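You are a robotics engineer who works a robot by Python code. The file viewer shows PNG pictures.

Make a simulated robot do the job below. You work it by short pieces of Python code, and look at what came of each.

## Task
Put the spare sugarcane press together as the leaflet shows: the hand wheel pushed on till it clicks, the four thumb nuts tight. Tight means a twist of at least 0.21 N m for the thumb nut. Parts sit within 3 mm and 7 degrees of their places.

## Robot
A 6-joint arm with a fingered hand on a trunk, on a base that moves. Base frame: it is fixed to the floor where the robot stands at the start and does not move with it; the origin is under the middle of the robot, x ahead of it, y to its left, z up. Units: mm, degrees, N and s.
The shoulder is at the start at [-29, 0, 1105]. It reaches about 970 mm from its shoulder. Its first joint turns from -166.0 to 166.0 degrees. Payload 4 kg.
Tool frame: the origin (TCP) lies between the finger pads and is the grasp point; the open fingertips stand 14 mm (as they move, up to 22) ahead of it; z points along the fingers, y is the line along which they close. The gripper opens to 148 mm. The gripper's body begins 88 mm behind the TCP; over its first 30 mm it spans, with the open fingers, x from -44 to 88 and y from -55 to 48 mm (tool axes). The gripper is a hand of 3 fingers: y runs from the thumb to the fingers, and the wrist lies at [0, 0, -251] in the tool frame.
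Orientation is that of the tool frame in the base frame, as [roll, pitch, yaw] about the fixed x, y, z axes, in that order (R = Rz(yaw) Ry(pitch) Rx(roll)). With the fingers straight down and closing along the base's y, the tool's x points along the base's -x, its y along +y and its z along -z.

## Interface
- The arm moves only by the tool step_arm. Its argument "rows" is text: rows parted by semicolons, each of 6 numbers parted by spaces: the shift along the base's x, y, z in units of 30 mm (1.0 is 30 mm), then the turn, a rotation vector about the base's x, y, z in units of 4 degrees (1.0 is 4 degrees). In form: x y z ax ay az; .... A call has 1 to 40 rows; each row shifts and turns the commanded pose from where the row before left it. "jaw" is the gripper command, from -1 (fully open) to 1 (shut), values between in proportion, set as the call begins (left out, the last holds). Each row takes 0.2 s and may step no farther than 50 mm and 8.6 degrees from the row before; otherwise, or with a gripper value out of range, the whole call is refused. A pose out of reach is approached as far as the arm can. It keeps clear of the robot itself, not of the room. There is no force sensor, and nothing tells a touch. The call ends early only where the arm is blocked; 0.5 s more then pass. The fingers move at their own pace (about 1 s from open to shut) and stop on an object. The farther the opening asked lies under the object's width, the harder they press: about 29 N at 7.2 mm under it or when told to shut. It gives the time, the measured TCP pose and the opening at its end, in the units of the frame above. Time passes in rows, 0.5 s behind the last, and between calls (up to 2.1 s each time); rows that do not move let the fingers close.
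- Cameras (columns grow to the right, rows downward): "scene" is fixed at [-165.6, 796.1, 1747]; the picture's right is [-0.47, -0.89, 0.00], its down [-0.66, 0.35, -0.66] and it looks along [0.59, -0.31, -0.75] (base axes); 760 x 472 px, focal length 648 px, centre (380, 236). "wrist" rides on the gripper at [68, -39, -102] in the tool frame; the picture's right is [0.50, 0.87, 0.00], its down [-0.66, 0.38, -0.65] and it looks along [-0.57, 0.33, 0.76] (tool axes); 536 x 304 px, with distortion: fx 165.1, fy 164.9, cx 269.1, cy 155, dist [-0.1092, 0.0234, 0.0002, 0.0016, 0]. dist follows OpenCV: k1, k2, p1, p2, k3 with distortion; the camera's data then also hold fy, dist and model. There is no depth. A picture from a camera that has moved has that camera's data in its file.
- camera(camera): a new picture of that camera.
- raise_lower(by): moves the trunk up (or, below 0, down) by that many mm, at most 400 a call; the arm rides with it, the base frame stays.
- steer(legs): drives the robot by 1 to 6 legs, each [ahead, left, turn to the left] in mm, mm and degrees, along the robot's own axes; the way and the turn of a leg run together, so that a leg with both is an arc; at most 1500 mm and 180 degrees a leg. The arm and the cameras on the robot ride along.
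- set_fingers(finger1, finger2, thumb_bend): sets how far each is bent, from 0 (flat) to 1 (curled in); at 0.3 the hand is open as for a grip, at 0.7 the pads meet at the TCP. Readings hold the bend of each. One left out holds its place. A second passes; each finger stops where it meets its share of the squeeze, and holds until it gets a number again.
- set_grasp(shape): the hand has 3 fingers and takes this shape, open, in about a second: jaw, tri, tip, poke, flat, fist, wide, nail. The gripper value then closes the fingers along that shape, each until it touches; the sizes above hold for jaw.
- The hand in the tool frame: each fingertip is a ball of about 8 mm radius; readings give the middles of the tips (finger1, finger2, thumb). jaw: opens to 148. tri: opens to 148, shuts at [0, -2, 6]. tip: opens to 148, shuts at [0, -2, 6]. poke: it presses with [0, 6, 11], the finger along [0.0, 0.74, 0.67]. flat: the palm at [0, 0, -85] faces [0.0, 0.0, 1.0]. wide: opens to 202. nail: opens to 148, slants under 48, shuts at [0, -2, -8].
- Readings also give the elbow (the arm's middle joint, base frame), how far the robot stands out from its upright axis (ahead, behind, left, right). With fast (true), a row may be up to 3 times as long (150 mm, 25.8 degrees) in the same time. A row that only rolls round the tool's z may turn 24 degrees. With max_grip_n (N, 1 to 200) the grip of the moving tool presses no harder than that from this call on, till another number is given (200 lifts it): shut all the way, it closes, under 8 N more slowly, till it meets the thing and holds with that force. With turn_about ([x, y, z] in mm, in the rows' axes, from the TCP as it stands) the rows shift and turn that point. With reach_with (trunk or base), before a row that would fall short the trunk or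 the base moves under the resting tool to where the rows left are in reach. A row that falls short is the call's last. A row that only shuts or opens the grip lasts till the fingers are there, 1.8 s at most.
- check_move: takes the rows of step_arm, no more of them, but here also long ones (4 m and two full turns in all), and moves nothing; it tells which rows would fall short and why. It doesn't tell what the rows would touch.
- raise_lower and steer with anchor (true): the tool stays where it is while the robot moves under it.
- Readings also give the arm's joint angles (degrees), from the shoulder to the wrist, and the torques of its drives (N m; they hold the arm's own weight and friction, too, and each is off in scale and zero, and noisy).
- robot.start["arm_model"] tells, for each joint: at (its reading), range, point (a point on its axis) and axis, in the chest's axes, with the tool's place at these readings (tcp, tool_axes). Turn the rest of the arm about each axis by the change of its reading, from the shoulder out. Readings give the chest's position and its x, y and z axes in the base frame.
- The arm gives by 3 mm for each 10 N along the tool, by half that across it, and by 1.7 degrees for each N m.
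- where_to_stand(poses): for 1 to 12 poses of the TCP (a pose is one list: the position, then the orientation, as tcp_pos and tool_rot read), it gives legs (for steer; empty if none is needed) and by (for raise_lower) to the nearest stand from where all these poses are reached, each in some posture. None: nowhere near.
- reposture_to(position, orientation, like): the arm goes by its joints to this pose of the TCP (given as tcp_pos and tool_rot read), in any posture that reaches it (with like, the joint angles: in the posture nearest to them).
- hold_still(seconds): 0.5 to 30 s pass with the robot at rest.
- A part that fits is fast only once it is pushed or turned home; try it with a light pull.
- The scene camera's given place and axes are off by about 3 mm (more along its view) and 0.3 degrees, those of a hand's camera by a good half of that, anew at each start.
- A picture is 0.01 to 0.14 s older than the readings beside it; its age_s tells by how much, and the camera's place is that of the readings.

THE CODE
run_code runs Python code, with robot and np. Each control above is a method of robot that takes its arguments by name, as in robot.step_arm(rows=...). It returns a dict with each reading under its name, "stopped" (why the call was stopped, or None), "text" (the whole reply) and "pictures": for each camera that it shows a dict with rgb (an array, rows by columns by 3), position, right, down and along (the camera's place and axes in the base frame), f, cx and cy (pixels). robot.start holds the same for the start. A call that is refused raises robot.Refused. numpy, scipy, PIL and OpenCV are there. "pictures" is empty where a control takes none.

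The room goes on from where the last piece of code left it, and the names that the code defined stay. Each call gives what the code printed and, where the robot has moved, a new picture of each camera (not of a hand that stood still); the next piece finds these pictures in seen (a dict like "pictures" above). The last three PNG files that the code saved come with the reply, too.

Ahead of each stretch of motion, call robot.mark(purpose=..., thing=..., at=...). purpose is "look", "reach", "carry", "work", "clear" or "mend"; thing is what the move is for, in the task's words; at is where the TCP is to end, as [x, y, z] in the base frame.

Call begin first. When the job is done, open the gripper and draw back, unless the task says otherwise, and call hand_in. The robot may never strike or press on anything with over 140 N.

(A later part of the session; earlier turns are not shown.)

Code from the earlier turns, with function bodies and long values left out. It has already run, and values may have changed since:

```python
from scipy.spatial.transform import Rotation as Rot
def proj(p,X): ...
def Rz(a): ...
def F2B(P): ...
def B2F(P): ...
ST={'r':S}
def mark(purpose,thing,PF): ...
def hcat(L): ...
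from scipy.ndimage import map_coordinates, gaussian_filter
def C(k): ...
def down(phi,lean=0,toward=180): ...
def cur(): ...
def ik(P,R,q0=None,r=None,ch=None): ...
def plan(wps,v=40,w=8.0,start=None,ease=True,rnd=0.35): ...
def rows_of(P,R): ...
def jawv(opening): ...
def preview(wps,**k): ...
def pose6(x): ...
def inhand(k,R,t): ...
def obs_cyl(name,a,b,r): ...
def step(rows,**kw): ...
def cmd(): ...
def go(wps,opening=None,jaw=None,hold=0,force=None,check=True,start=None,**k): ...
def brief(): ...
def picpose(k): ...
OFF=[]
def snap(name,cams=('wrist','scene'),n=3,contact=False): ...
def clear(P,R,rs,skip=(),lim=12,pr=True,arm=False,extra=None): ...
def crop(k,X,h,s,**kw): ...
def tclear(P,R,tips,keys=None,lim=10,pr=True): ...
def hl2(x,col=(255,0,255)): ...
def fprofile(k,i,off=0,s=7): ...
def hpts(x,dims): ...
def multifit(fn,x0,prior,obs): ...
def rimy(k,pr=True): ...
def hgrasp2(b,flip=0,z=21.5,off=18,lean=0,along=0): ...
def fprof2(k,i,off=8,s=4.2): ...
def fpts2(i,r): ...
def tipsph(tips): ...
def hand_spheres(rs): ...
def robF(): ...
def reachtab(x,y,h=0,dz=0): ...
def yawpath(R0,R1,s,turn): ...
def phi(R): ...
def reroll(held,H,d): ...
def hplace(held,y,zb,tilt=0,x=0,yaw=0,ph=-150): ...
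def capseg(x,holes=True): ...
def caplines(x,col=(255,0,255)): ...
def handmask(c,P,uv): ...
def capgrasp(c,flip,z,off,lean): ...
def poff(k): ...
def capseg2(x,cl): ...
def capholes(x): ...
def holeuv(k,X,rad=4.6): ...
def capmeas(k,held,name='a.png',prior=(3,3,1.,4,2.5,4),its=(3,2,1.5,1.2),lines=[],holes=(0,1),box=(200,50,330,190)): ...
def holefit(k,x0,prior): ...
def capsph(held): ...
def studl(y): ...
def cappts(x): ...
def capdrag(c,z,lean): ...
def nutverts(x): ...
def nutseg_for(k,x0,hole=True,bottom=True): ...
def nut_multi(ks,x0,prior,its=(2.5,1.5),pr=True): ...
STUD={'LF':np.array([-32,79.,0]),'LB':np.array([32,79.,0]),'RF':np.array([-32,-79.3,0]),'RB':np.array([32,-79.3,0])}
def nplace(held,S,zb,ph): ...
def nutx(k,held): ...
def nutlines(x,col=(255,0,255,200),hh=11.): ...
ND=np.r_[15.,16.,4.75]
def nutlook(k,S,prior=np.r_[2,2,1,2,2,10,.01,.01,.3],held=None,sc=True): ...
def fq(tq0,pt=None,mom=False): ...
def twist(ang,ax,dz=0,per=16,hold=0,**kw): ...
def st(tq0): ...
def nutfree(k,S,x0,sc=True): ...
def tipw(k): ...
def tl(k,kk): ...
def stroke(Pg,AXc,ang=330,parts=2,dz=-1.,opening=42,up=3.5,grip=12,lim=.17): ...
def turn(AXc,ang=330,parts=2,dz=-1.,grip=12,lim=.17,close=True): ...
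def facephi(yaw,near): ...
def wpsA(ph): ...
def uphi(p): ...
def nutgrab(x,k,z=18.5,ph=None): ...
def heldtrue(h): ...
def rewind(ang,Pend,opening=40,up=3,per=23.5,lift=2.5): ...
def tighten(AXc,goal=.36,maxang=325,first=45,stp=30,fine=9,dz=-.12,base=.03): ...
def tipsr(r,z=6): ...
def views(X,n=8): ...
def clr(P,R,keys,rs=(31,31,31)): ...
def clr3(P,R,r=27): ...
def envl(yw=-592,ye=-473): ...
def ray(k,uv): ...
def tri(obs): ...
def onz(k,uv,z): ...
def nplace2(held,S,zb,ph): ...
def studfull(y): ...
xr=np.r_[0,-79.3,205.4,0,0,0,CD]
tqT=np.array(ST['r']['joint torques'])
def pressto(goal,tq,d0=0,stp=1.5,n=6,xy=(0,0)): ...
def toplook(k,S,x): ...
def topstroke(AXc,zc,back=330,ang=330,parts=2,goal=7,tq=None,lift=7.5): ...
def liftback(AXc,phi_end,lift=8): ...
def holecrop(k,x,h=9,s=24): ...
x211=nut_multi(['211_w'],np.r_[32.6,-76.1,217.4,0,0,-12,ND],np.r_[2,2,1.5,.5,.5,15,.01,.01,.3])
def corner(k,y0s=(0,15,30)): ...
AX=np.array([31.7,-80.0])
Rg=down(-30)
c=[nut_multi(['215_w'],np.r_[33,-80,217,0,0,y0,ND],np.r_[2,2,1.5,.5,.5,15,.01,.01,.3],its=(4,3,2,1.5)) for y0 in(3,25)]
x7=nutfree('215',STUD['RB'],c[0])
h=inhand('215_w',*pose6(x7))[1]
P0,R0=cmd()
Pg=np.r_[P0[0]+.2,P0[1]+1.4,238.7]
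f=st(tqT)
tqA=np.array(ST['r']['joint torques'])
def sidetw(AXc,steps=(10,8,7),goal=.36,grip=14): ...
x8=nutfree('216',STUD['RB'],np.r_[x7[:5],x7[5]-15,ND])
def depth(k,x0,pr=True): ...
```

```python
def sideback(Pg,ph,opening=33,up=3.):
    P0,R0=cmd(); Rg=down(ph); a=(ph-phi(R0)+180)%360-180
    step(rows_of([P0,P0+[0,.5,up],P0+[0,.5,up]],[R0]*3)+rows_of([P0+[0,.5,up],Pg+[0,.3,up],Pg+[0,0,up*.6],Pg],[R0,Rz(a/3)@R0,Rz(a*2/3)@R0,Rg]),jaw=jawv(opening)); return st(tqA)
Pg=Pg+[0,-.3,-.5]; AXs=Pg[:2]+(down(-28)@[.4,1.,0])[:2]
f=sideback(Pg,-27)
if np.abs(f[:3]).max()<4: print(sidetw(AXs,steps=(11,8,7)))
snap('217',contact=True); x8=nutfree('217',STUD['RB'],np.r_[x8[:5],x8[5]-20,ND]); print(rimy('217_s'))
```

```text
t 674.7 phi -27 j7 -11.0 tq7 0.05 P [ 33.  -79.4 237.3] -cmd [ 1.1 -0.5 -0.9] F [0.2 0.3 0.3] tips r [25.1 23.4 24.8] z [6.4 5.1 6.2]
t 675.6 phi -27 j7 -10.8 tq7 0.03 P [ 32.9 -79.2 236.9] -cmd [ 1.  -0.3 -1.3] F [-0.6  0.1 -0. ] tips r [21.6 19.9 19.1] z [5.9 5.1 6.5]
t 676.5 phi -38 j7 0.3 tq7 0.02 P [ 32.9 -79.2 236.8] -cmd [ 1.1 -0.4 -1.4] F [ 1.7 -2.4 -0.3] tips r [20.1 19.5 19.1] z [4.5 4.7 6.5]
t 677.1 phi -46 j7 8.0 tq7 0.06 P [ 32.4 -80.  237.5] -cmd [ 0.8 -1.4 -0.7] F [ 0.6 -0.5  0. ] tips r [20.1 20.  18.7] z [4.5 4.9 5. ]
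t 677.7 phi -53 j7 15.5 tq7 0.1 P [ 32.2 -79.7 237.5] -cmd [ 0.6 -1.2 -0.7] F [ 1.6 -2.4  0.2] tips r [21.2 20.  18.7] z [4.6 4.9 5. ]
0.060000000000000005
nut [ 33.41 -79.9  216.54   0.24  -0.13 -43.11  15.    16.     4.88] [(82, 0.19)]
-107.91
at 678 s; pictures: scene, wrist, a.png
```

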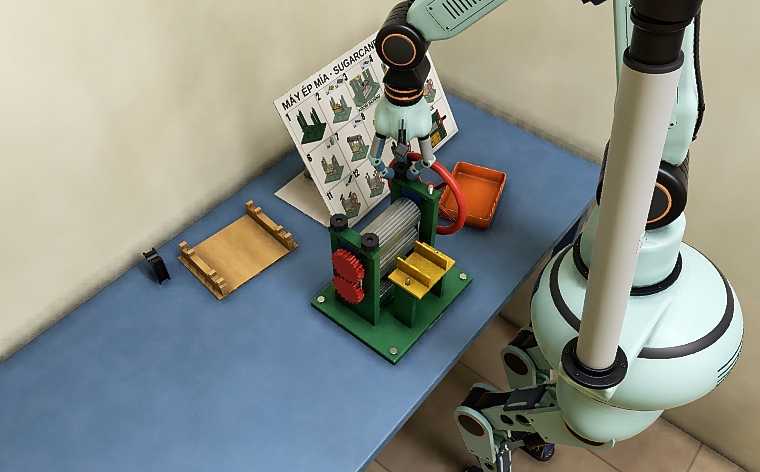

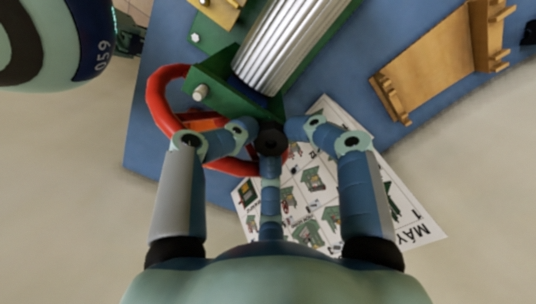

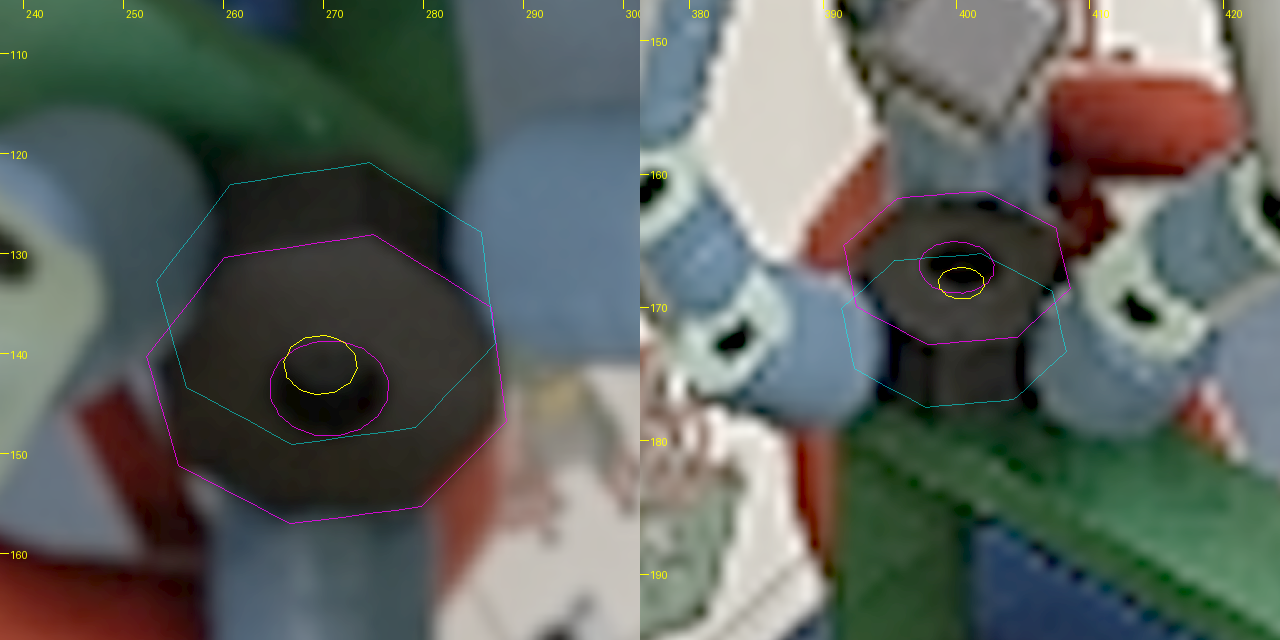

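```python
def sidetw(AXc,total=27,goal=.35,grip=14):
    step(['0 0 0 0 0 0'],jaw=1,max_grip_n=grip); f=fq(tqA)
    if np.abs(f[:3]).max()>8: print('force'); st(tqA); return -1
    a=0; d=15
    while a<total-.5:
        d=min(d,total-a); twist(-d,AXc,per=15); a+=d; f=st(tqA); t=ST['r']['joint torques'][6]-.04
        if t>=goal or np.abs(f[:2]).max()>9: break
        d=12 if t<.2 else 6
    return t
for i in range(3):
    f=sideback(Pg,-26.5)
    if np.abs(f[:3]).max()>4: break
    t=sidetw(AXs); snap('218_%d'%i,contact=True); x8=nutfree('218_%d'%i,STUD['RB'],np.r_[x8[:5],x8[5]-24,ND])
    if t>.13 or t<-.5: break
print(rimy('218_%d_s'%i))
```

```text
t 679.1 phi -26 j7 -11.4 tq7 0.09 P [ 32.8 -77.6 236.4] -cmd [ 0.9  1.3 -1.8] F [ 0.1  0.1 -0.2] tips r [24.3 24.1 24.2] z [5.9 5.4 4.7]
t 680.7 phi -41 j7 3.8 tq7 0.04 P [ 31.  -78.9 237.5] -cmd [-0.7 -0.2 -0.7] F [ 0.1 -0.7 -0.4] tips r [19.2 19.2 20. ] z [6.2 6.3 5.7]
t 681.4 phi -54 j7 16.2 tq7 0.13 P [ 30.8 -78.8 237.7] -cmd [-0.8 -0.3 -0.5] F [ 1.4 -3.3 -2. ] tips r [18.8 19.2 20. ] z [5.6 6.3 5.7]
nut [ 32.18 -80.11 216.74   0.4   -0.06 -66.6   15.    16.     4.83] [(83, 0.16)]
t 683.0 phi -26 j7 -11.3 tq7 0.02 P [ 31.9 -79.2 236.5] -cmd [ 0.  -0.3 -1.7] F [ 0.3 -0.2 -0. ] tips r [25.  23.8 24.5] z [6.1 6.2 6. ]
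t 684.5 phi -41 j7 3.7 tq7 0.07 P [ 33.2 -79.4 236.8] -cmd [ 1.5 -0.7 -1.4] F [ 1.7  0.  -0.4] tips r [20.  19.5 19.5] z [6.1 5.7 6.1]
t 685.1 phi -53 j7 15.6 tq7 0.11 P [ 33.  -79.4 236.6] -cmd [ 1.4 -0.9 -1.6] F [ 2.2  1.2 -0. ] tips r [20.2 19.5 19.5] z [5.5 5.7 6. ]
nut [ 33.61 -79.99 215.76   0.44   0.11 -91.43  15.    16.     4.87] [(83, 0.16)]
t 686.5 phi -26 j7 -11.4 tq7 0.07 P [ 33.  -79.5 237. ] -cmd [ 1.1 -0.6 -1.2] F [ 0.5  0.1 -0.3] tips r [25.7 24.3 24.4] z [4.6 6.  4.8]
t 688.1 phi -41 j7 3.7 tq7 0.2 P [ 31.1 -79.6 236.6] -cmd [-0.6 -0.9 -1.6] F [ 2.8 -3.5 -2.8] tips r [18.9 18.9 19. ] z [5.  4.8 5.2]
t 688.7 phi -53 j7 15.2 tq7 0.25 P [ 30.7 -79.9 236.6] -cmd [-0.8 -1.4 -1.6] F [ 1.  -2.3 -3.4] tips r [20.8 18.8 19. ] z [5.6 4.7 5.2]
nut [  32.96  -79.58  216.11    0.55    0.13 -103.57   15.     16.      4.93] [(78, 0.16)]
-107.97
at 689 s; pictures: scene, wrist, a.png
```

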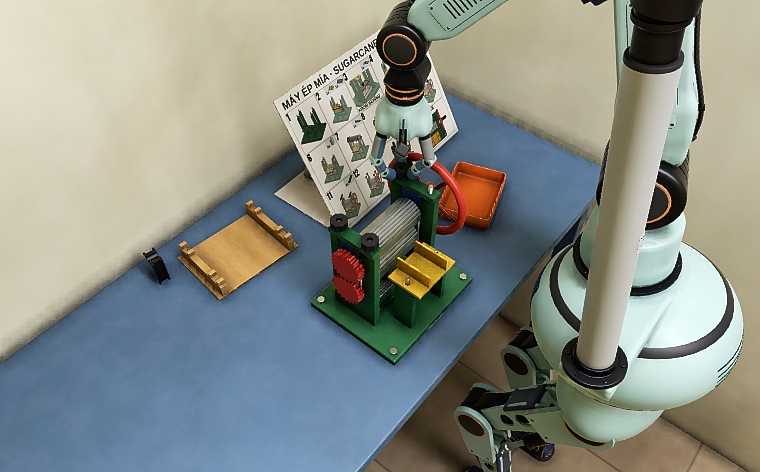

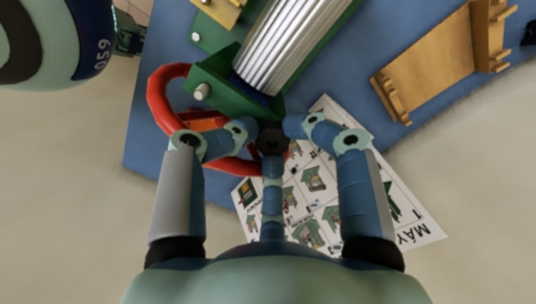

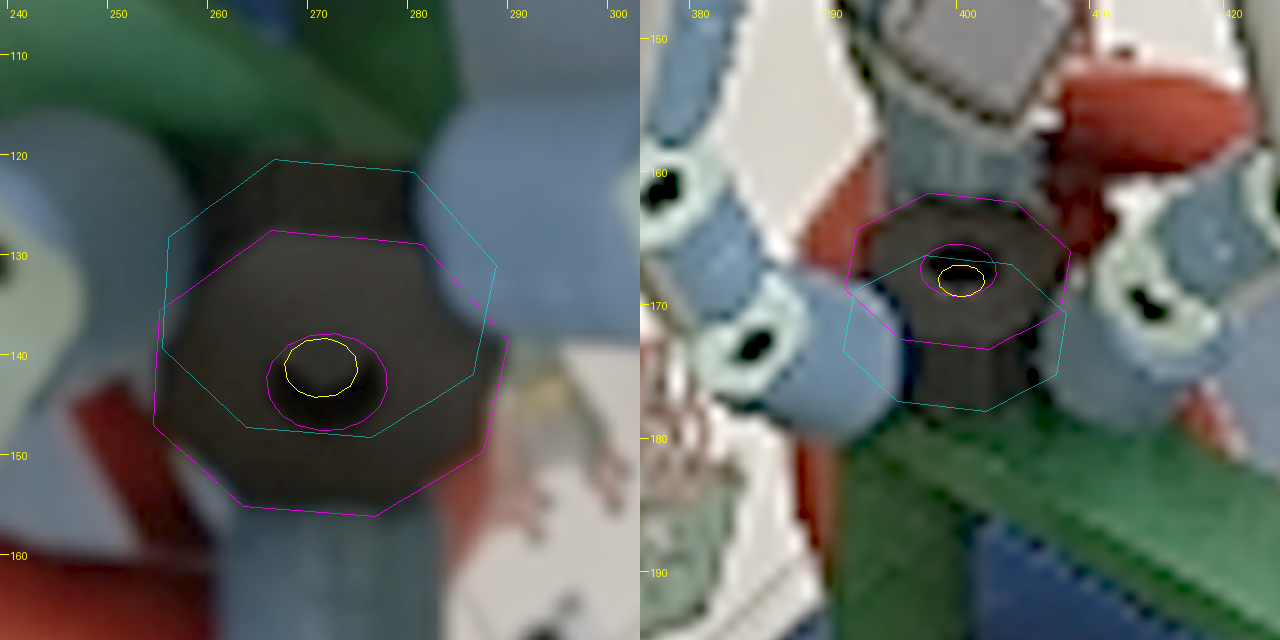

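```python
step(['0 0 0 0 0 0'],jaw=1,max_grip_n=22); st(tqA)
for i in range(2):
    twist(-5,AXs); f=st(tqA); t=ST['r']['joint torques'][6]-.04
    if t>.34 or np.abs(f[:2]).max()>7: break
print(tclear([cur()[0]],[cur()[1]],np.array(ST['r']['fingertips']),keys=['whrim']),ST['r']['fingertips'])
snap('219',contact=True); x8=nutfree('219',STUD['RB'],np.r_[x8[:5],x8[5]-4,ND]); print(rimy('219_s'))
```

```text
t 689.3 phi -53 j7 15.2 tq7 0.24 P [ 30.9 -80.  236.5] -cmd [-0.6 -1.5 -1.7] F [ 0.6 -2.2 -3.4] tips r [19.5 18.6 19. ] z [4.8 4.7 5.2]
t 689.9 phi -58 j7 20.5 tq7 0.42 P [ 30.7 -79.4 236.7] -cmd [-0.8 -1.  -1.5] F [-0.  -4.6 -2.8] tips r [19.5 18.3 19. ] z [4.8 4.8 5.2]
[('whrim', -0.8, 'f2d', 0)]
-0.8 [[17.9, 7.8, 4.8], [-15.0, 10.4, 4.8], [0.8, -19.0, 5.2]]
nut [  32.73  -79.28  215.95    0.51    0.29 -105.71   15.     16.      5.01] [(72, 0.2)]
-107.92
at 690 s; pictures: scene, wrist, a.png
```

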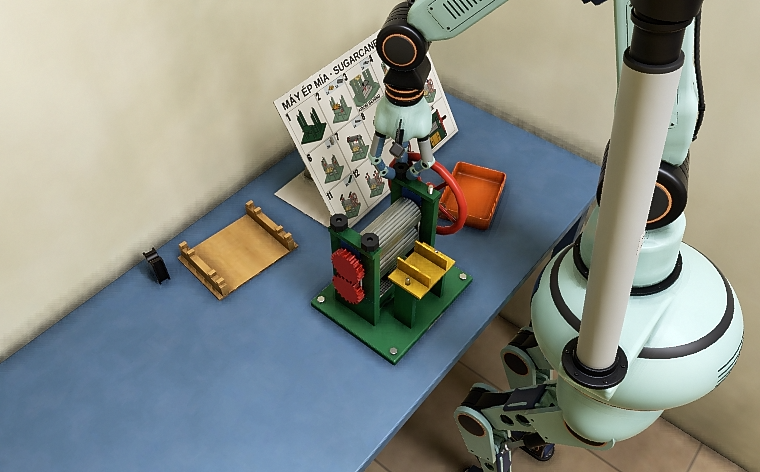

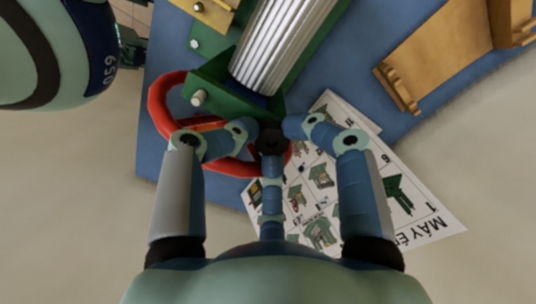

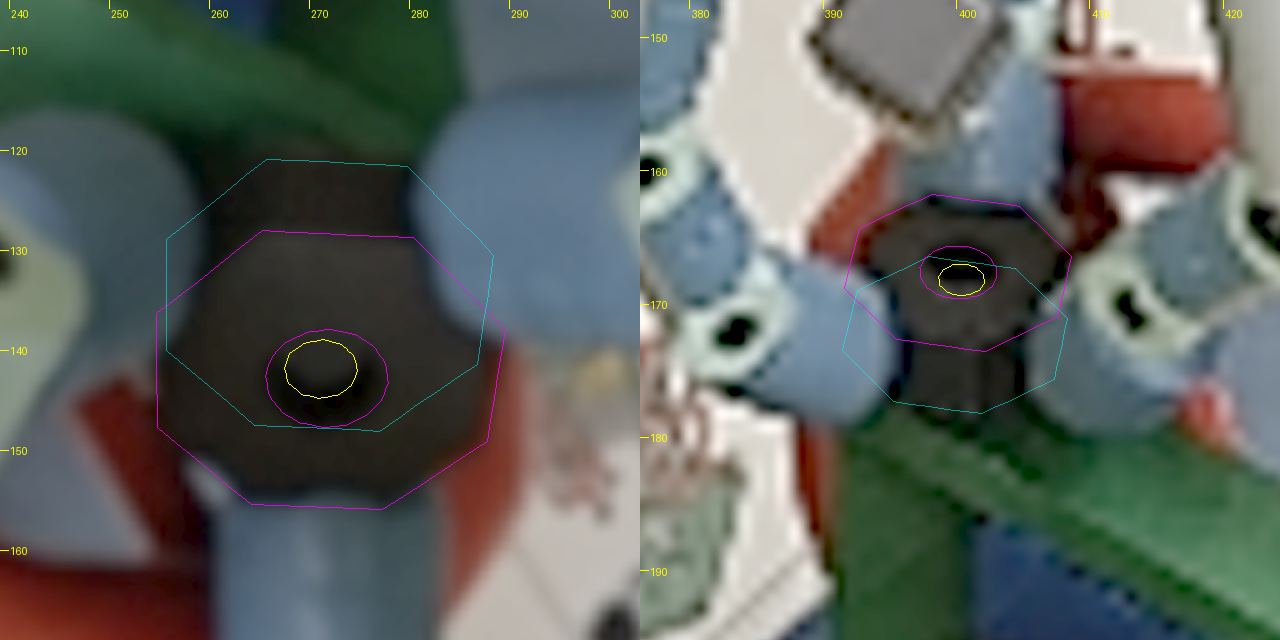

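```python
P0,R0=cmd()
step(rows_of([P0,P0+[0,0,1]],[R0,Rz(8)@R0]),jaw=jawv(30))
f=sideback(Pg+[0,0,-1],-27)
step(['0 0 0 0 0 0'],jaw=1,max_grip_n=24); st(tqA)
for d in(10,5,4,3):
    twist(-d,AXs); f=st(tqA); t=ST['r']['joint torques'][6]-.04
    if t>.34 or np.abs(f[:2]).max()>9: break
print(tclear([cur()[0]],[cur()[1]],np.array(ST['r']['fingertips']),keys=['whrim']))
snap('220',contact=True); x8=nutfree('220',STUD['RB'],np.r_[x8[:5],x8[5]-2,ND]); print(rimy('220_s'))
```

```text
t 692.1 phi -27 j7 -10.9 tq7 0.02 P [ 30.8 -78.6 234.8] -cmd [-1.1  0.3 -2.4] F [ 0.8  0.  -0.8] tips r [22.4 22.6 21.4] z [4.4 4.9 5. ]
t 692.8 phi -27 j7 -10.8 tq7 0.05 P [ 30.6 -78.4 234.6] -cmd [-1.3  0.5 -2.6] F [-0.8  0.1  0.2] tips r [19.7 20.2 19.7] z [4.8 5.  5.1]
t 693.5 phi -37 j7 -0.8 tq7 0.17 P [ 31.1 -79.2 234.5] -cmd [-0.7 -0.4 -2.7] F [ 1.7 -2.9 -3.1] tips r [20.9 18.8 17.8] z [4.6 4.8 4.7]
t 694.1 phi -41 j7 4.0 tq7 0.28 P [ 31.1 -79.2 234.3] -cmd [-0.6 -0.5 -2.9] F [ 1.2 -5.7 -3.1] tips r [19.8 18.1 17.8] z [4.4 4.5 4.7]
t 694.7 phi -45 j7 7.6 tq7 0.32 P [ 31.5 -79.8 233.8] -cmd [-0.1 -1.1 -3.4] F [-0.7 -4.3 -3.8] tips r [20.9 18.1 17.8] z [4.6 4.5 4.7]
t 695.2 phi -48 j7 10.6 tq7 0.28 P [ 31.5 -79.7 233.8] -cmd [-0.1 -1.1 -3.4] F [ 0.  -5.  -2.7] tips r [20.9 18.6 17.8] z [4.6 4.4 4.7]
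[('whrim', 3.2, 'f2d', 0)]
3.2
nut [  33.06  -79.17  215.76    0.66    0.41 -116.62   15.     16.      4.83] [(90, 0.1)]
-107.96
at 695 s; pictures: scene, wrist, a.png
```

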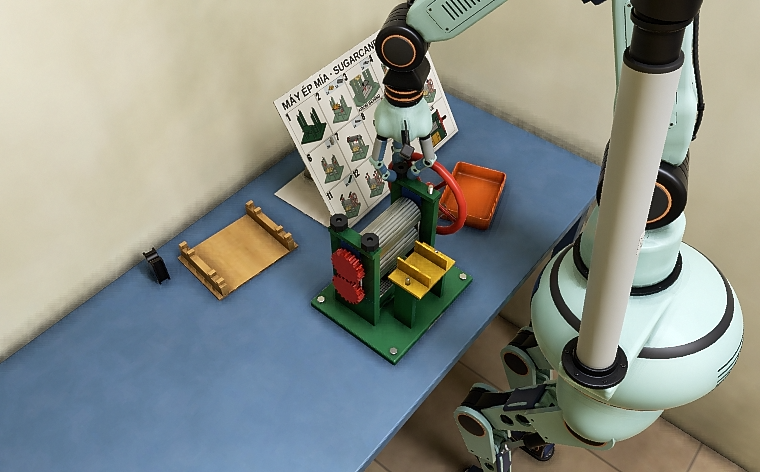

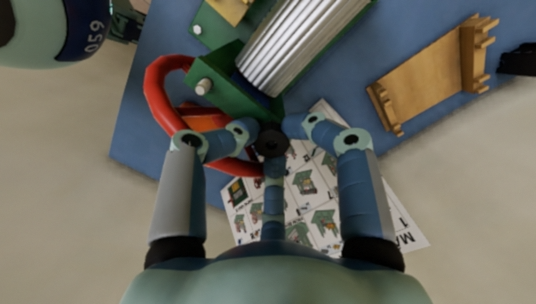

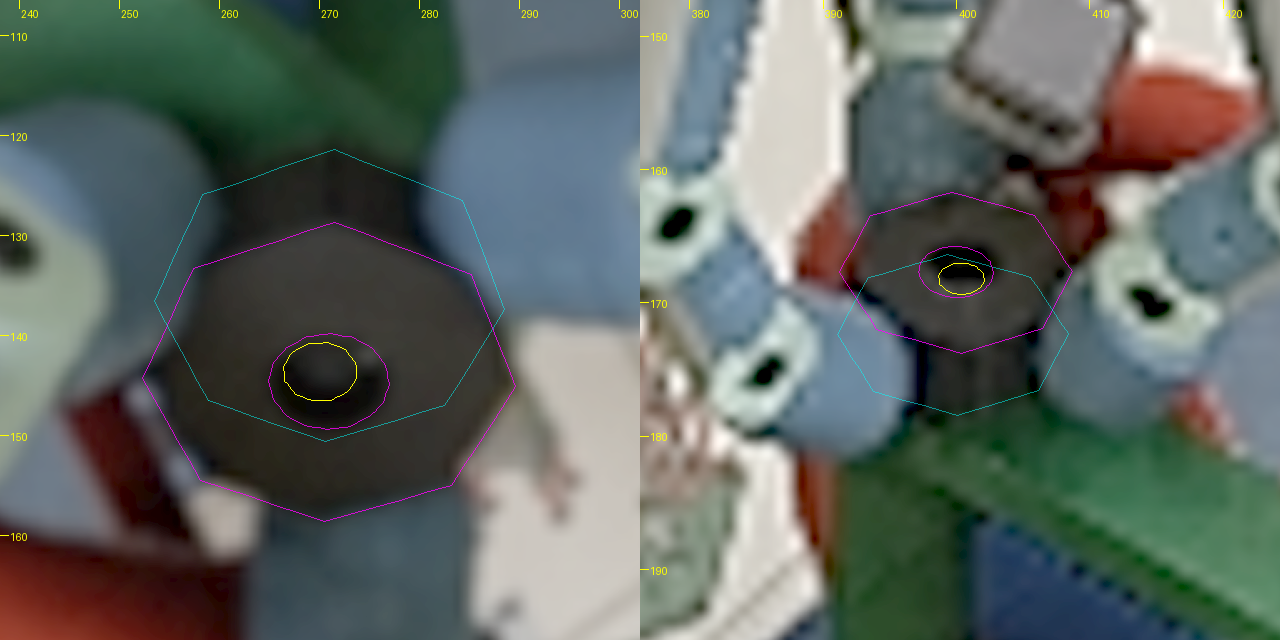

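```python
f=sideback(Pg+[0,0,-.3],-26,opening=34)
step(['0 0 0 0 0 0'],jaw=1,max_grip_n=28); st(tqA)
for d in(12,6,4,3):
    twist(-d,AXs); f=st(tqA); t=ST['r']['joint torques'][6]-.04
    if t>.36 or np.abs(f[:2]).max()>11: break
print(tclear([cur()[0]],[cur()[1]],np.array(ST['r']['fingertips']),keys=['whrim']))
snap('221',contact=True); x8=nutfree('221',STUD['RB'],np.r_[x8[:5],x8[5]-8,ND]); print(rimy('221_s'))
```

```text
t 696.5 phi -26 j7 -12.0 tq7 0.03 P [ 31.9 -78.  237.1] -cmd [-0.   0.9 -0.8] F [-0.1 -0.3  0.6] tips r [22.9 21.2 21.9] z [5.1 4.9 4.9]
t 697.2 phi -26 j7 -11.8 tq7 0.06 P [ 31.8 -77.9 236.8] -cmd [-0.1  1.  -1.1] F [-0.1  0.5 -0.5] tips r [18.5 19.3 20. ] z [5.  6.4 5.4]
t 697.9 phi -38 j7 0.1 tq7 0.11 P [ 32.3 -79.5 235.5] -cmd [ 0.6 -0.7 -2.4] F [ 0.9 -1.8 -3. ] tips r [19.8 18.2 18.8] z [5.  5.2 5.1]
t 698.6 phi -44 j7 5.7 tq7 0.37 P [ 32.1 -79.4 235.4] -cmd [ 0.5 -0.7 -2.5] F [-0.2 -4.3 -3.4] tips r [19.5 18.6 17.9] z [5.2 5.8 4.7]
t 699.3 phi -47 j7 9.3 tq7 0.37 P [ 32.1 -79.3 235.4] -cmd [ 0.4 -0.8 -2.5] F [-0.4 -1.8 -2.6] tips r [19.5 18.6 17.9] z [5.2 5.8 4.7]
t 700.0 phi -50 j7 12.1 tq7 0.43 P [ 32.  -79.  235.5] -cmd [ 0.4 -0.4 -2.4] F [-0.  -1.4 -3.9] tips r [19.5 18.2 17.9] z [5.2 5.8 4.7]
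[('whrim', 4.1, 'f2d', 0)]
4.1
nut [  33.98  -79.55  215.63    0.66    0.55 -123.37   15.     16.      4.8 ] [(79, 0.14)]
-107.99
at 700 s; pictures: scene, wrist, a.png
```

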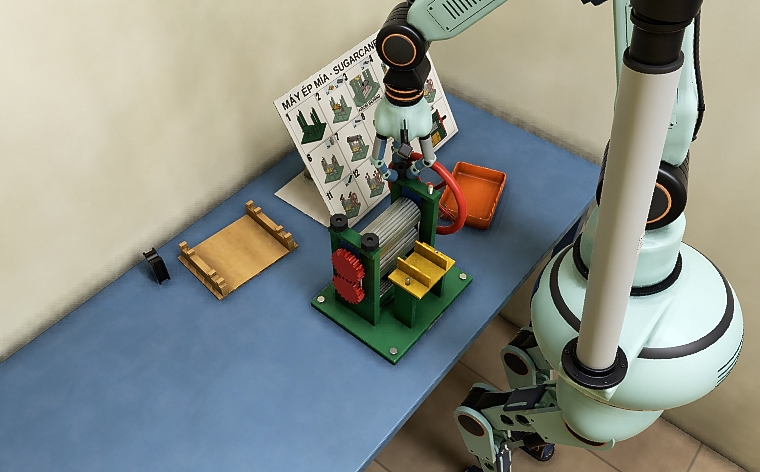

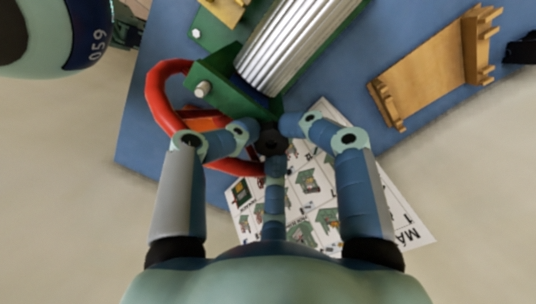

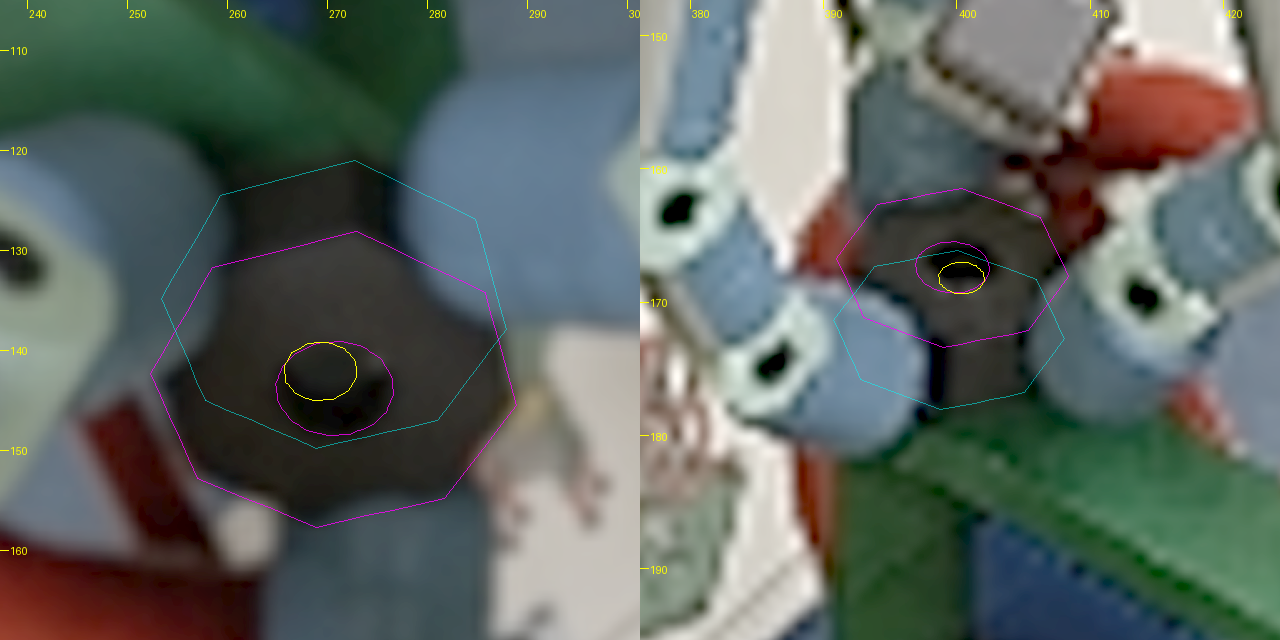

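```python
obs_cyl('nutRB',(32,-79.3,213.4),(32,-79.3,234),15)
xd2=nut_multi(['200_w','199_w'],np.r_[310,-508.5,1,0,0,11,ND],np.r_[5,5,2,.01,.01,25,.01,.01,.3],its=(3,2,1.5))
XD=np.r_[309.5,-508.7,19]; out=[]
for ph in range(-10,46,5):
    for lean,tw in((0,0),(2,-90),(3,-90)):
        R=down(ph,lean,tw); c=clr3([XD,XD+[0,0,15],XD+[0,0,35]],[R]*3,29); out.append((round(min(c),1),ph,lean,tw,np.round(c,1).tolist()))
for L in(0,2,3): print(sorted([o for o in out if o[2]==L],reverse=True)[:6])
def wpsD(RD,P0,R0):
    tu=phi(RD)-phi(R0)
    return [(P0+[0,0,26],R0,12),(P0+[8,-25,66],yawpath(R0,RD,.1,tu),25),(np.r_[105,-380,285],yawpath(R0,RD,.8,tu),45),(np.r_[160,-512,200],RD,40),(np.r_[275,-513,95],RD,28),(np.r_[308,-510,55],RD,16)]
RD=down(20,2,-90); P0,R0=cmd(); R0=Rz(10)@R0; wps=wpsD(RD,P0,R0); P,R=plan(wps,start=(P0,R0),w=8.3); clear(P,R,[27]*3,lim=25); preview(wps,start=(P0,R0),w=8.3)
print([(i,np.round(clr3([p],[r],28),0).tolist()) for i,(p,r) in enumerate(zip(P,R))][12:])
q,e=ik(XD,RD,q0=[30,60,0,55,10,50,-120]); print(q,e)
```

```text
nut [ 311.32 -508.79    0.46    0.      0.     15.61   15.     16.      4.48] [(86, 0.25), (97, 0.25)]
[(15.5, 35, 0, 0, [15.5, 16.5]), (15.5, 30, 0, 0, [15.5, 16.3]), (15.5, 25, 0, 0, [15.5, 16.5]), (15.5, 20, 0, 0, [15.5, 17.2]), (15.5, 15, 0, 0, [15.5, 18.2]), (15.5, 10, 0, 0, [15.5, 19.8])]
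[(22.9, -5, 2, -90, [22.9, 25.4]), (22.9, -10, 2, -90, [22.9, 28.5]), (22.7, 0, 2, -90, [22.9, 22.7]), (20.4, 5, 2, -90, [22.9, 20.4]), (18.5, 10, 2, -90, [22.9, 18.5]), (16.9, 15, 2, -90, [22.9, 16.9])]
[(25.8, -10, 3, -90, [25.8, 27.8]), (24.8, -5, 3, -90, [26.7, 24.8]), (22.1, 0, 3, -90, [26.7, 22.1]), (19.8, 5, 3, -90, [26.7, 19.8]), (17.8, 10, 3, -90, [26.7, 17.8]), (16.3, 15, 3, -90, [26.7, 16.3])]
clear: [('whrim', 2.3, 'f2d', 0), ('nutRB', 2.7, 'f2d', 1), ('capR', 7.0, 'thd', 0), ('leaflet', 9.3, 'f1p', 22), ('wh3', 10.0, 'f2d', 0), ('rightwall', 13.0, 'thp', 21), ('studRB', 13.5, 'f2d', 0), ('blR', 15.0, 'thd', 0), ('postRB', 17.2, 'thd', 0), ('studRF', 22.2, 'thd', 0), ('postRF', 22.6, 'thd', 0)]
26 rows; qmin [ -19.5   -4.6    0.    37.4   -4.1   44.6 -118.6] qmax [ 34.8  67.7   0.  126.    7.8  68.3   3.3] end [  27.6   67.7    0.    37.4    6.2   68.3 -109.5] err 0.0
[(12, [127.0, 141.0]), (13, [109.0, 107.0]), (14, [89.0, 75.0]), (15, [70.0, 44.0]), (16, [55.0, 22.0]), (17, [41.0, 13.0]), (18, [29.0, 13.0]), (19, [29.0, 13.0]), (20, [20.0, 12.0]), (21, [11.0, 12.0]), (22, [9.0, 13.0]), (23, [12.0, 13.0]), (24, [19.0, 14.0]), (25, [24.0, 15.0]), (26, [24.0, 15.0])]
[  27.3   71.9    0.    34.6    6.2   66.9 -109.3] 5.581937966955448e-13
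at 700 s; pictures: none, as the robot has not moved
```

```python
def wpsD(RD,P0,R0,yp=-516):
    tu=phi(RD)-phi(R0)
    return [(P0+[0,0,26],R0,12),(P0+[8,-25,66],yawpath(R0,RD,.1,tu),25),(np.r_[105,-380,285],yawpath(R0,RD,.8,tu),45),(np.r_[165,yp,205],RD,40),(np.r_[272,yp,100],RD,28),(np.r_[308,-510,55],RD,16)]
for ph in(-1,14):
    for yp in(-514,-517,-520,-523):
        RD=down(ph); P,R=plan(wpsD(RD,P0,R0,yp),start=(P0,R0),w=8.3); Pd=np.concatenate([np.linspace(a,b,4) for a,b in zip(P[14:-1],P[15:])]); print(ph,yp,np.round(clr3(Pd,[RD]*len(Pd),27),1))
```

```text
-1 -514 [-3.1 20.3]
-1 -517 [-0.3 17.3]
-1 -520 [ 2.6 14.3]
-1 -523 [ 5.4 11.3]
14 -514 [ 4.7 14.4]
14 -517 [ 7.2 11.4]
14 -520 [9.8 8.4]
14 -523 [12.3  5.4]
at 700 s; pictures: none, as the robot has not moved
```

```python
def wpsD(P0,R0,yp=-518):
    Ra=down(25); RD=down(15); tu=25-phi(R0)
    return [(P0+[0,0,26],R0,12),(P0+[8,-25,66],yawpath(R0,Ra,.1,tu),25),(np.r_[115,-390,300],yawpath(R0,Ra,.85,tu),45),(np.r_[190,yp,245],Ra,36),(np.r_[292,yp,130],Ra,30),(np.r_[309,-510,55],RD,20)]
P,R=plan(wpsD(P0,R0),start=(P0,R0),w=8.3); print([np.round(clr3([p],[r],27),0).tolist() for p,r in zip(P,R)][14:]); cm=clear(P[4:],R[4:],[27]*3,lim=25)
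if cm>7.5:
    P0,R0=cmd(); mark('clear','thumb nut',P0+[0,0,26])
    step(rows_of([P0,P0+[0,.3,1],P0+[0,.5,2]],[R0,Rz(7)@R0,Rz(14)@R0])+['0 0 0 0 0 0'],jaw=jawv(35),max_grip_n=200); st(tqA); snap('222',contact=True)
    x9=nut_multi(['222_w'],x8,np.r_[2,2,1.5,.5,.5,15,.01,.01,.3])
    mark('reach','thumb nut',XD); P0,R0=cmd()
    go(wpsD(P0,R0),w=8.3); brief(); OFF.clear(); snap('223')
    best=[nut_multi(['223_w'],np.r_[310,-508.5,1,0,0,y0,ND],np.r_[5,5,2,.01,.01,25,.01,.01,.3],its=(5,3,2,1.5)) for y0 in(14,35)]
    x=best[0]; print(picpose('223_w')[0],poff('223_w'),rimy('223_s'))
    hcat([crop('223_w',np.r_[x[:2],8],30,9,lines=nutlines(q),gamma=.6) for q in best]).save('a.png')
```

```text
[[99.0, 84.0], [80.0, 55.0], [63.0, 29.0], [50.0, 13.0], [37.0, 8.0], [29.0, 8.0], [29.0, 8.0], [15.0, 8.0], [12.0, 9.0], [12.0, 11.0], [13.0, 13.0], [17.0, 16.0], [18.0, 18.0], [17.0, 18.0]]
clear: [('rightwall', 8.5, 'thp', 17), ('leaflet', 11.6, 'body', 18), ('whrim', 17.4, 'thd', 0)]
t 701.2 phi -37 j7 -0.9 tq7 0.06 P [ 31.5 -77.9 237.9] -cmd [-0.   0.1 -2. ] F [0.2 0.  0.6] tips r [24.1 23.3 24.6] z [4.5 5.5 4. ]
nut [  33.63  -79.37  214.59    0.59    0.6  -124.02   15.     16.      4.91] [(99, 0.1)]
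t 707.0 tcp [ 308.7 -510.8   53.9] -cmd [-0.3 -0.8 -1.1] [0.  0.1 0.1] phi 15.1 tilt [-0.1  0. ] w 36.0 
  tq [1.57, -25.15, 0.15, -7.03, 0.02, -0.01, 0.07] tips [[22.1, 12.8, 4.9], [-22.4, 13.1, 5.8], [0.4, -25.2, 5.6]]
nut [ 311.61 -507.88    0.15   -0.      0.     14.83   15.     16.      4.81] [(89, 0.21)]
nut [ 311.5  -507.88    0.26   -0.      0.     14.76   15.     16.      4.83] [(87, 0.17)]
[ 309.5 -510.3   54. ] [ 0.5 -0.3 -1. ] -107.67
at 707 s; pictures: scene, wrist, a.png
```

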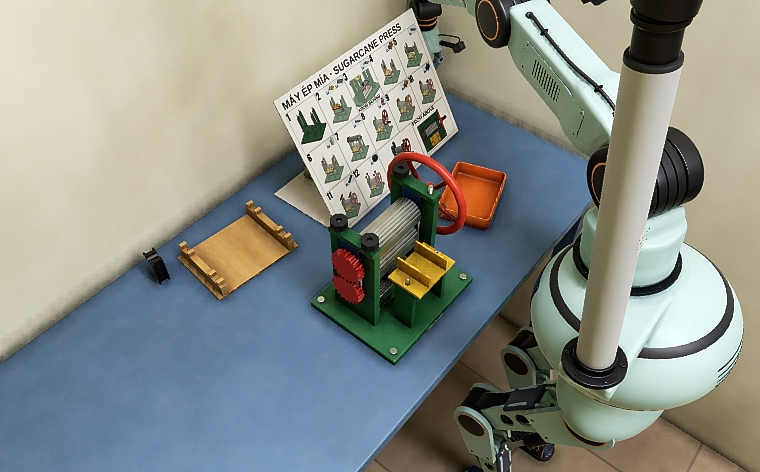

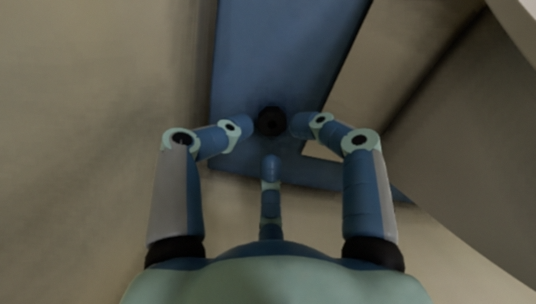

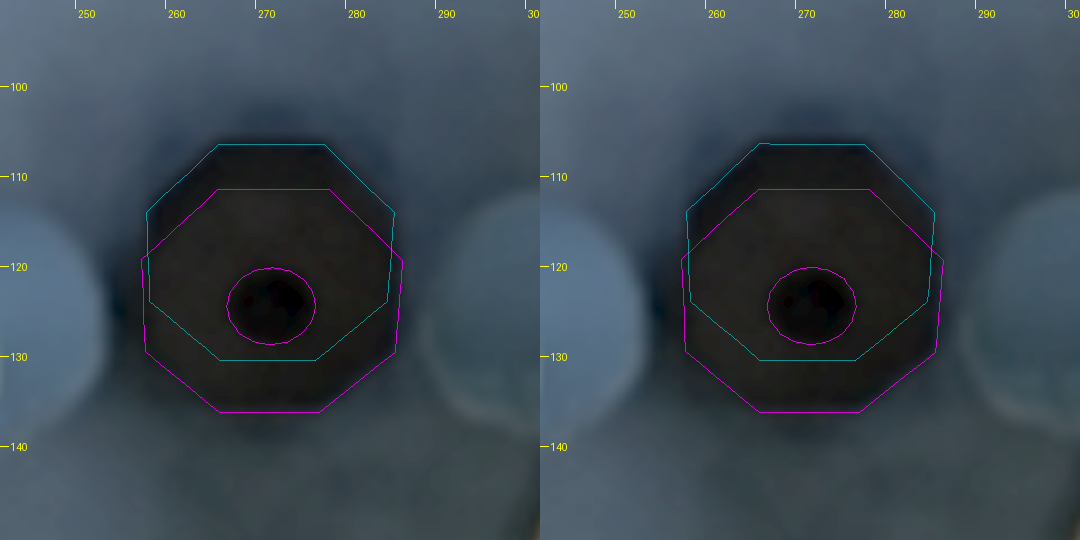

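```python
off=poff('223_w'); RD=down(15); Pg=np.r_[x[:2]-1.0*uphi(15)[:2],18.6]-RD@[.3,.6,0]
P,R=plan([(Pg-off,RD,12)],start=cmd()); clear(P+off,R,[29]*3,lim=25,arm=True)
go([(Pg-off,RD,10)],w=8.3,opening=43); tq=np.array(ST['r']['joint torques']); brief()
step(['0 0 0 0 0 0'],jaw=1,max_grip_n=12); st(tq); snap('224',contact=True)
x3=nut_multi(['224_w'],x,np.r_[5,5,2,3,3,10,.01,.01,.3],its=(4,2.5,1.5)); heldN=inhand('224_w',*pose6(x3)); print(heldN[1],Rot.from_matrix(heldN[0]).as_euler('xyz',degrees=True))
crop('224_w',np.r_[x[:2],8],40,9,lines=nutlines(x3),gamma=.5).save('a.png')
hD=inhand('224_w',np.eye(3),x3[:3]); heldN=(hD[0]@Rz(x3[5]),hD[1]); tips=np.array(ST['r']['fingertips'])
for ph in(88,92,96,100):
    Pq,Rq=nplace2(heldtrue(heldN),STUD['RF'],220,ph); print(ph,Pq,tclear([Pq],[Rq],tips,keys=['whrim','nutRB'],pr=False),tclear([Pq],[Rq],tipsr(26),keys=['whrim','nutRB'],pr=False))
P0,R0=cmd(); P1,R1=nplace2(heldtrue(heldN),STUD['RF'],260,95); Ra=down(25); tu=70
wps=[(P0+[-1,-1,35],R0,14),(np.r_[292,-516,130],Ra,26),(np.r_[190,-517,245],Ra,32),(np.r_[105,-390,305],yawpath(Ra,R1,.2,tu),40),(P1+[12,-60,28],yawpath(Ra,R1,.92,tu),45),(P1,R1,20)]
P,R=plan(wps,start=cmd(),w=8.3); clear(P,R,[21,21,21],lim=35,skip=('table','foot')); preview(wps,start=cmd(),w=8.3)
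```

```text
clear: [('table', 1.1, 'thd', 5), ('leaflet', 7.4, 'forearm', 5), ('foot', 13.3, 'f1d', 5), ('rightwall', 16.6, 'thp', 0)]
t 708.5 tcp [ 311.1 -507.5   17.4] -cmd [ 0.9  0.9 -2.2] [-0.  -0.   0.1] phi 15.1 tilt [-0. -0.] w 45.4 
  tq [1.29, -25.41, 0.2, -6.86, 0.1, -0.03, 0.01] tips [[26.0, 15.3, 5.5], [-25.9, 14.8, 6.0], [-0.1, -30.1, 5.0]]
t 710.1 phi 15 j7 -103.1 tq7 0.02 P [ 310.9 -507.5   17.4] -cmd [ 0.6  0.9 -2.2] F [ 0.3 -0.1 -0.3] tips r [20.8 20.3 18.6] z [5.2 4.9 5.1]
nut [ 313.09 -506.23   -0.12    0.79    0.37   14.83   15.     16.      4.81] [(73, 0.15)]
[-0.7  1.8 17.9] [-179.3   -0.3  150.3]
88 [-30.8 -79.8 237.9] 4.8 1.3
92 [-30.7 -79.7 237.9] 6.5 3.4
96 [-30.7 -79.6 237.9] 5.2 3.7
100 [-30.7 -79.5 237.9] 3.7 2.0
clear: [('leaflet', 9.3, 'body', 6), ('rightwall', 13.7, 'thp', 10), ('whrim', 20.8, 'thd', 25), ('studRF', 33.0, 'f1d', 26)]
26 rows; qmin [ -23.9  -13.7    0.    37.2   -4.6   50.3 -138.4] qmax [  33.2   70.6    0.   132.6    5.2   67.5 -102.9] end [ -23.9  -10.5    0.   132.6   -4.6   50.3 -128.2] err 0.0
at 710 s; pictures: scene, wrist, a.png
```

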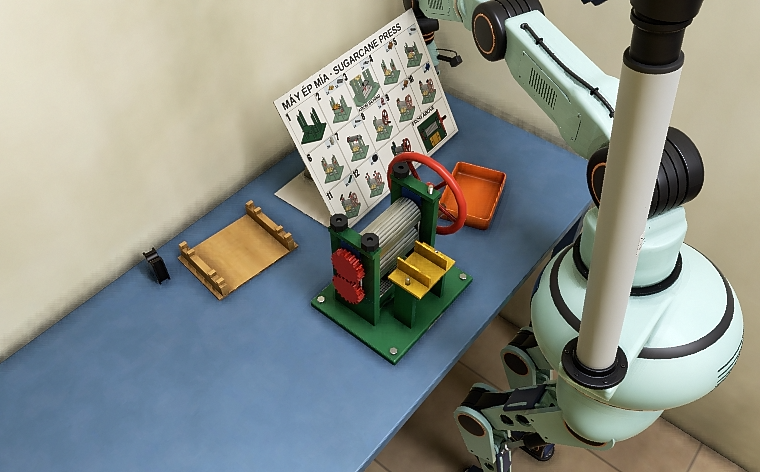

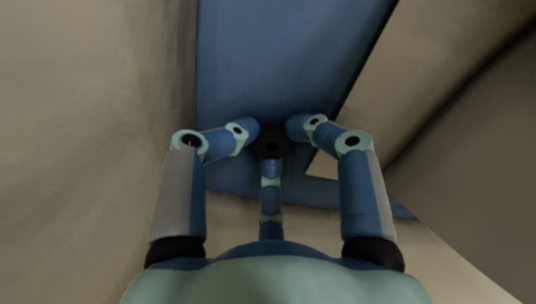

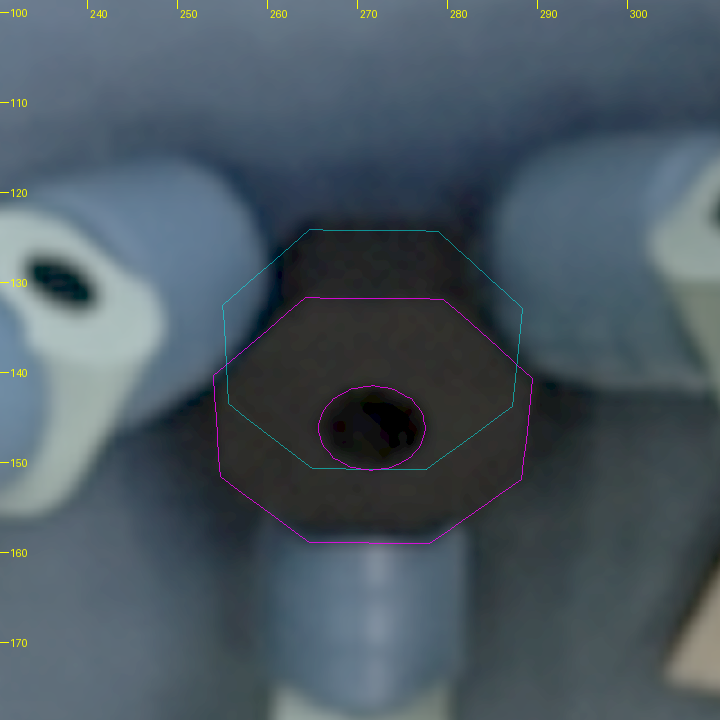

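```python
wps[0]=(P0+[-1,-4,35],R0,14); wps[1]=(np.r_[292,-518,130],Ra,26); wps[2]=(np.r_[190,-518,245],Ra,32)
P1,R1=nplace2(heldtrue(heldN),STUD['RF'],259,94); wps[-1]=(P1,R1,20)
mark('carry','thumb nut',P1-[0,0,39])
go(wps,w=8.3); brief(); OFF.clear(); snap('225'); x4=nutlook('225',STUD['RF'],prior=np.r_[2,2,1.5,3,3,10,.01,.01,.3])
hcat([crop('225_w',(-32,-79.3,228),16,20,gamma=.8,lines=studfull(-79.3)+caplines(xr)[:4]),crop('225_s',(-32,-79.3,245),20,16,gamma=.6,lines=studfull(-79.3)+nutlines(x4))]).save('b.png')
```

```text
t 716.0 tcp [-31.6 -80.5 274.7] -cmd [-0.9 -0.8 -2.2] [0.1 0.4 0.2] phi 94.2 tilt [-0.4 -0. ] w 25.4 
  tq [-0.4, -6.97, 0.29, -6.27, 0.16, 0.0, 0.01] tips [[16.7, 9.7, 5.0], [-17.2, 10.7, 4.9], [-0.1, -18.6, 5.1]]
nut [-32.35 -79.48 258.71   0.5    1.7   92.81  15.    16.     4.67] [(102, 0.13)]
in hand [ 0.   1.3 16.4]
at 716 s; pictures: scene, wrist, a.png, b.png
```

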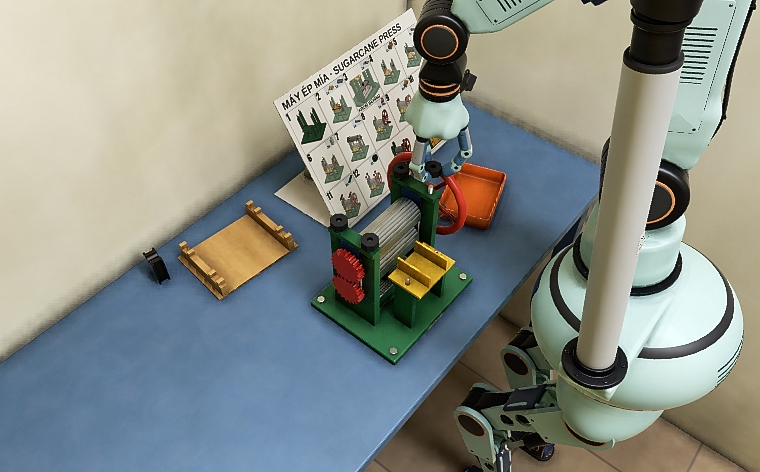

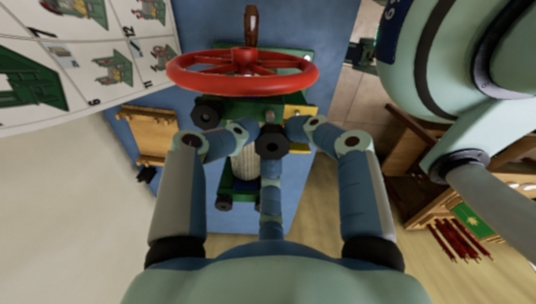

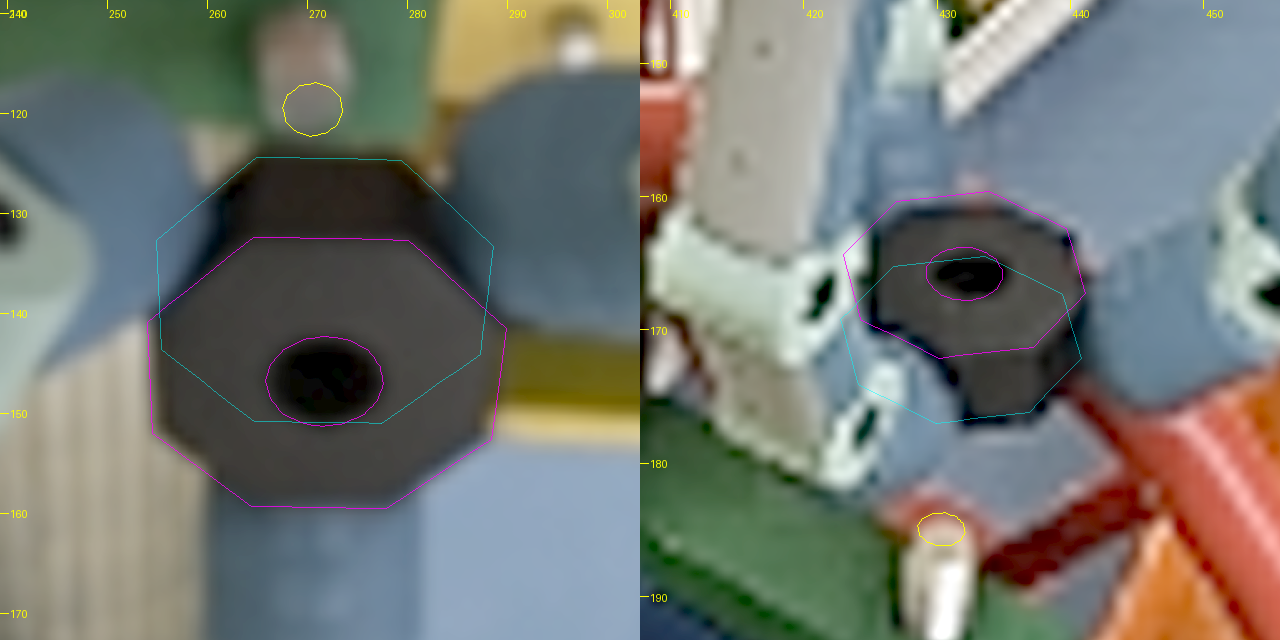

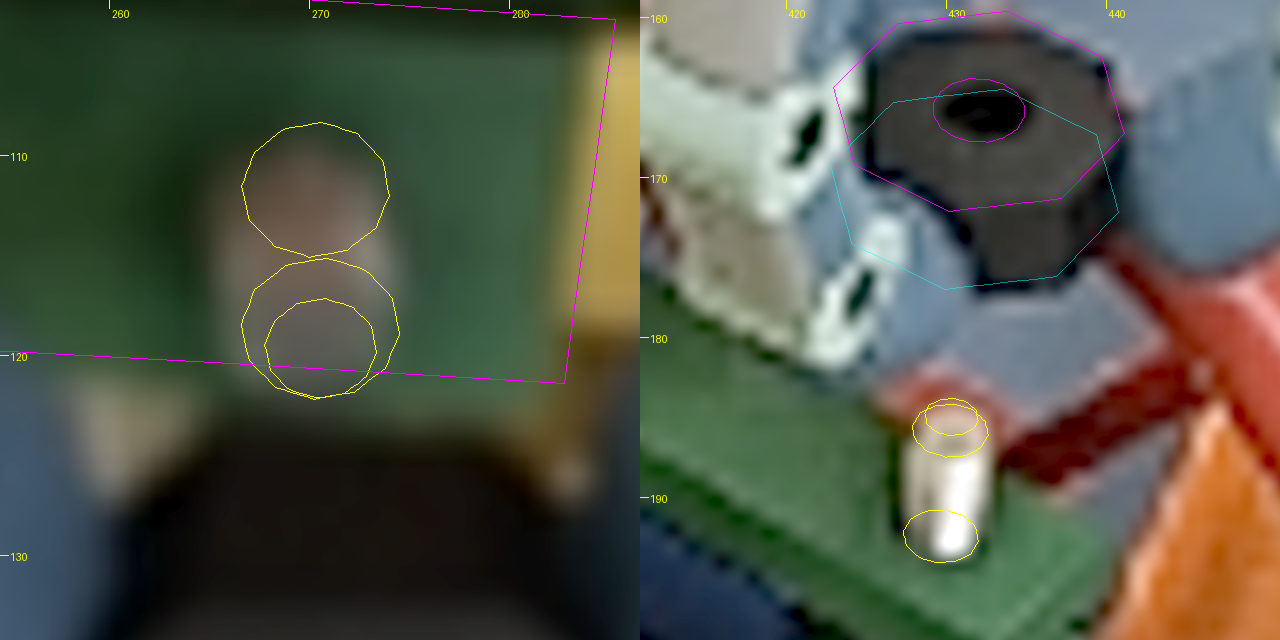

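```python
heldN=inhand('225_w',*pose6(x4)); P0,R0=cmd()
go([(P0+[.7,1.5,-10],R0,10),(P0+[.7,1.5,-24],R0,8)]); tqA=np.array(ST['r']['joint torques']); tqA[6]=.03; st(tqA); snap('226'); x5=nutlook('226',STUD['RF'],prior=np.r_[2,2,1.5,3,3,10,.01,.01,.3])
hcat([crop('226_w',(-32,-79.3,222),20,16,gamma=.6,lines=studfull(-79.3)+caplines(xr)[:4]),crop('226_s',(-32,-79.3,235),20,16,gamma=.6,lines=studfull(-79.3)+nutlines(x5))]).save('b.png')
```

```text
t 717.3 phi 94 j7 -127.5 tq7 0.07 P [-28.8 -78.5 251.7] -cmd [ 1.2 -0.3 -1.2] F [-0.  0.  0.] tips r [20.2 18.8 18.6] z [5.3 5.  4.4]
nut [-31.01 -77.55 234.99   0.13   1.23  94.02  15.    16.     4.66] [(92, 0.09)]
in hand [-0.   1.9 16.7]
at 717 s; pictures: scene, wrist, a.png, b.png
```

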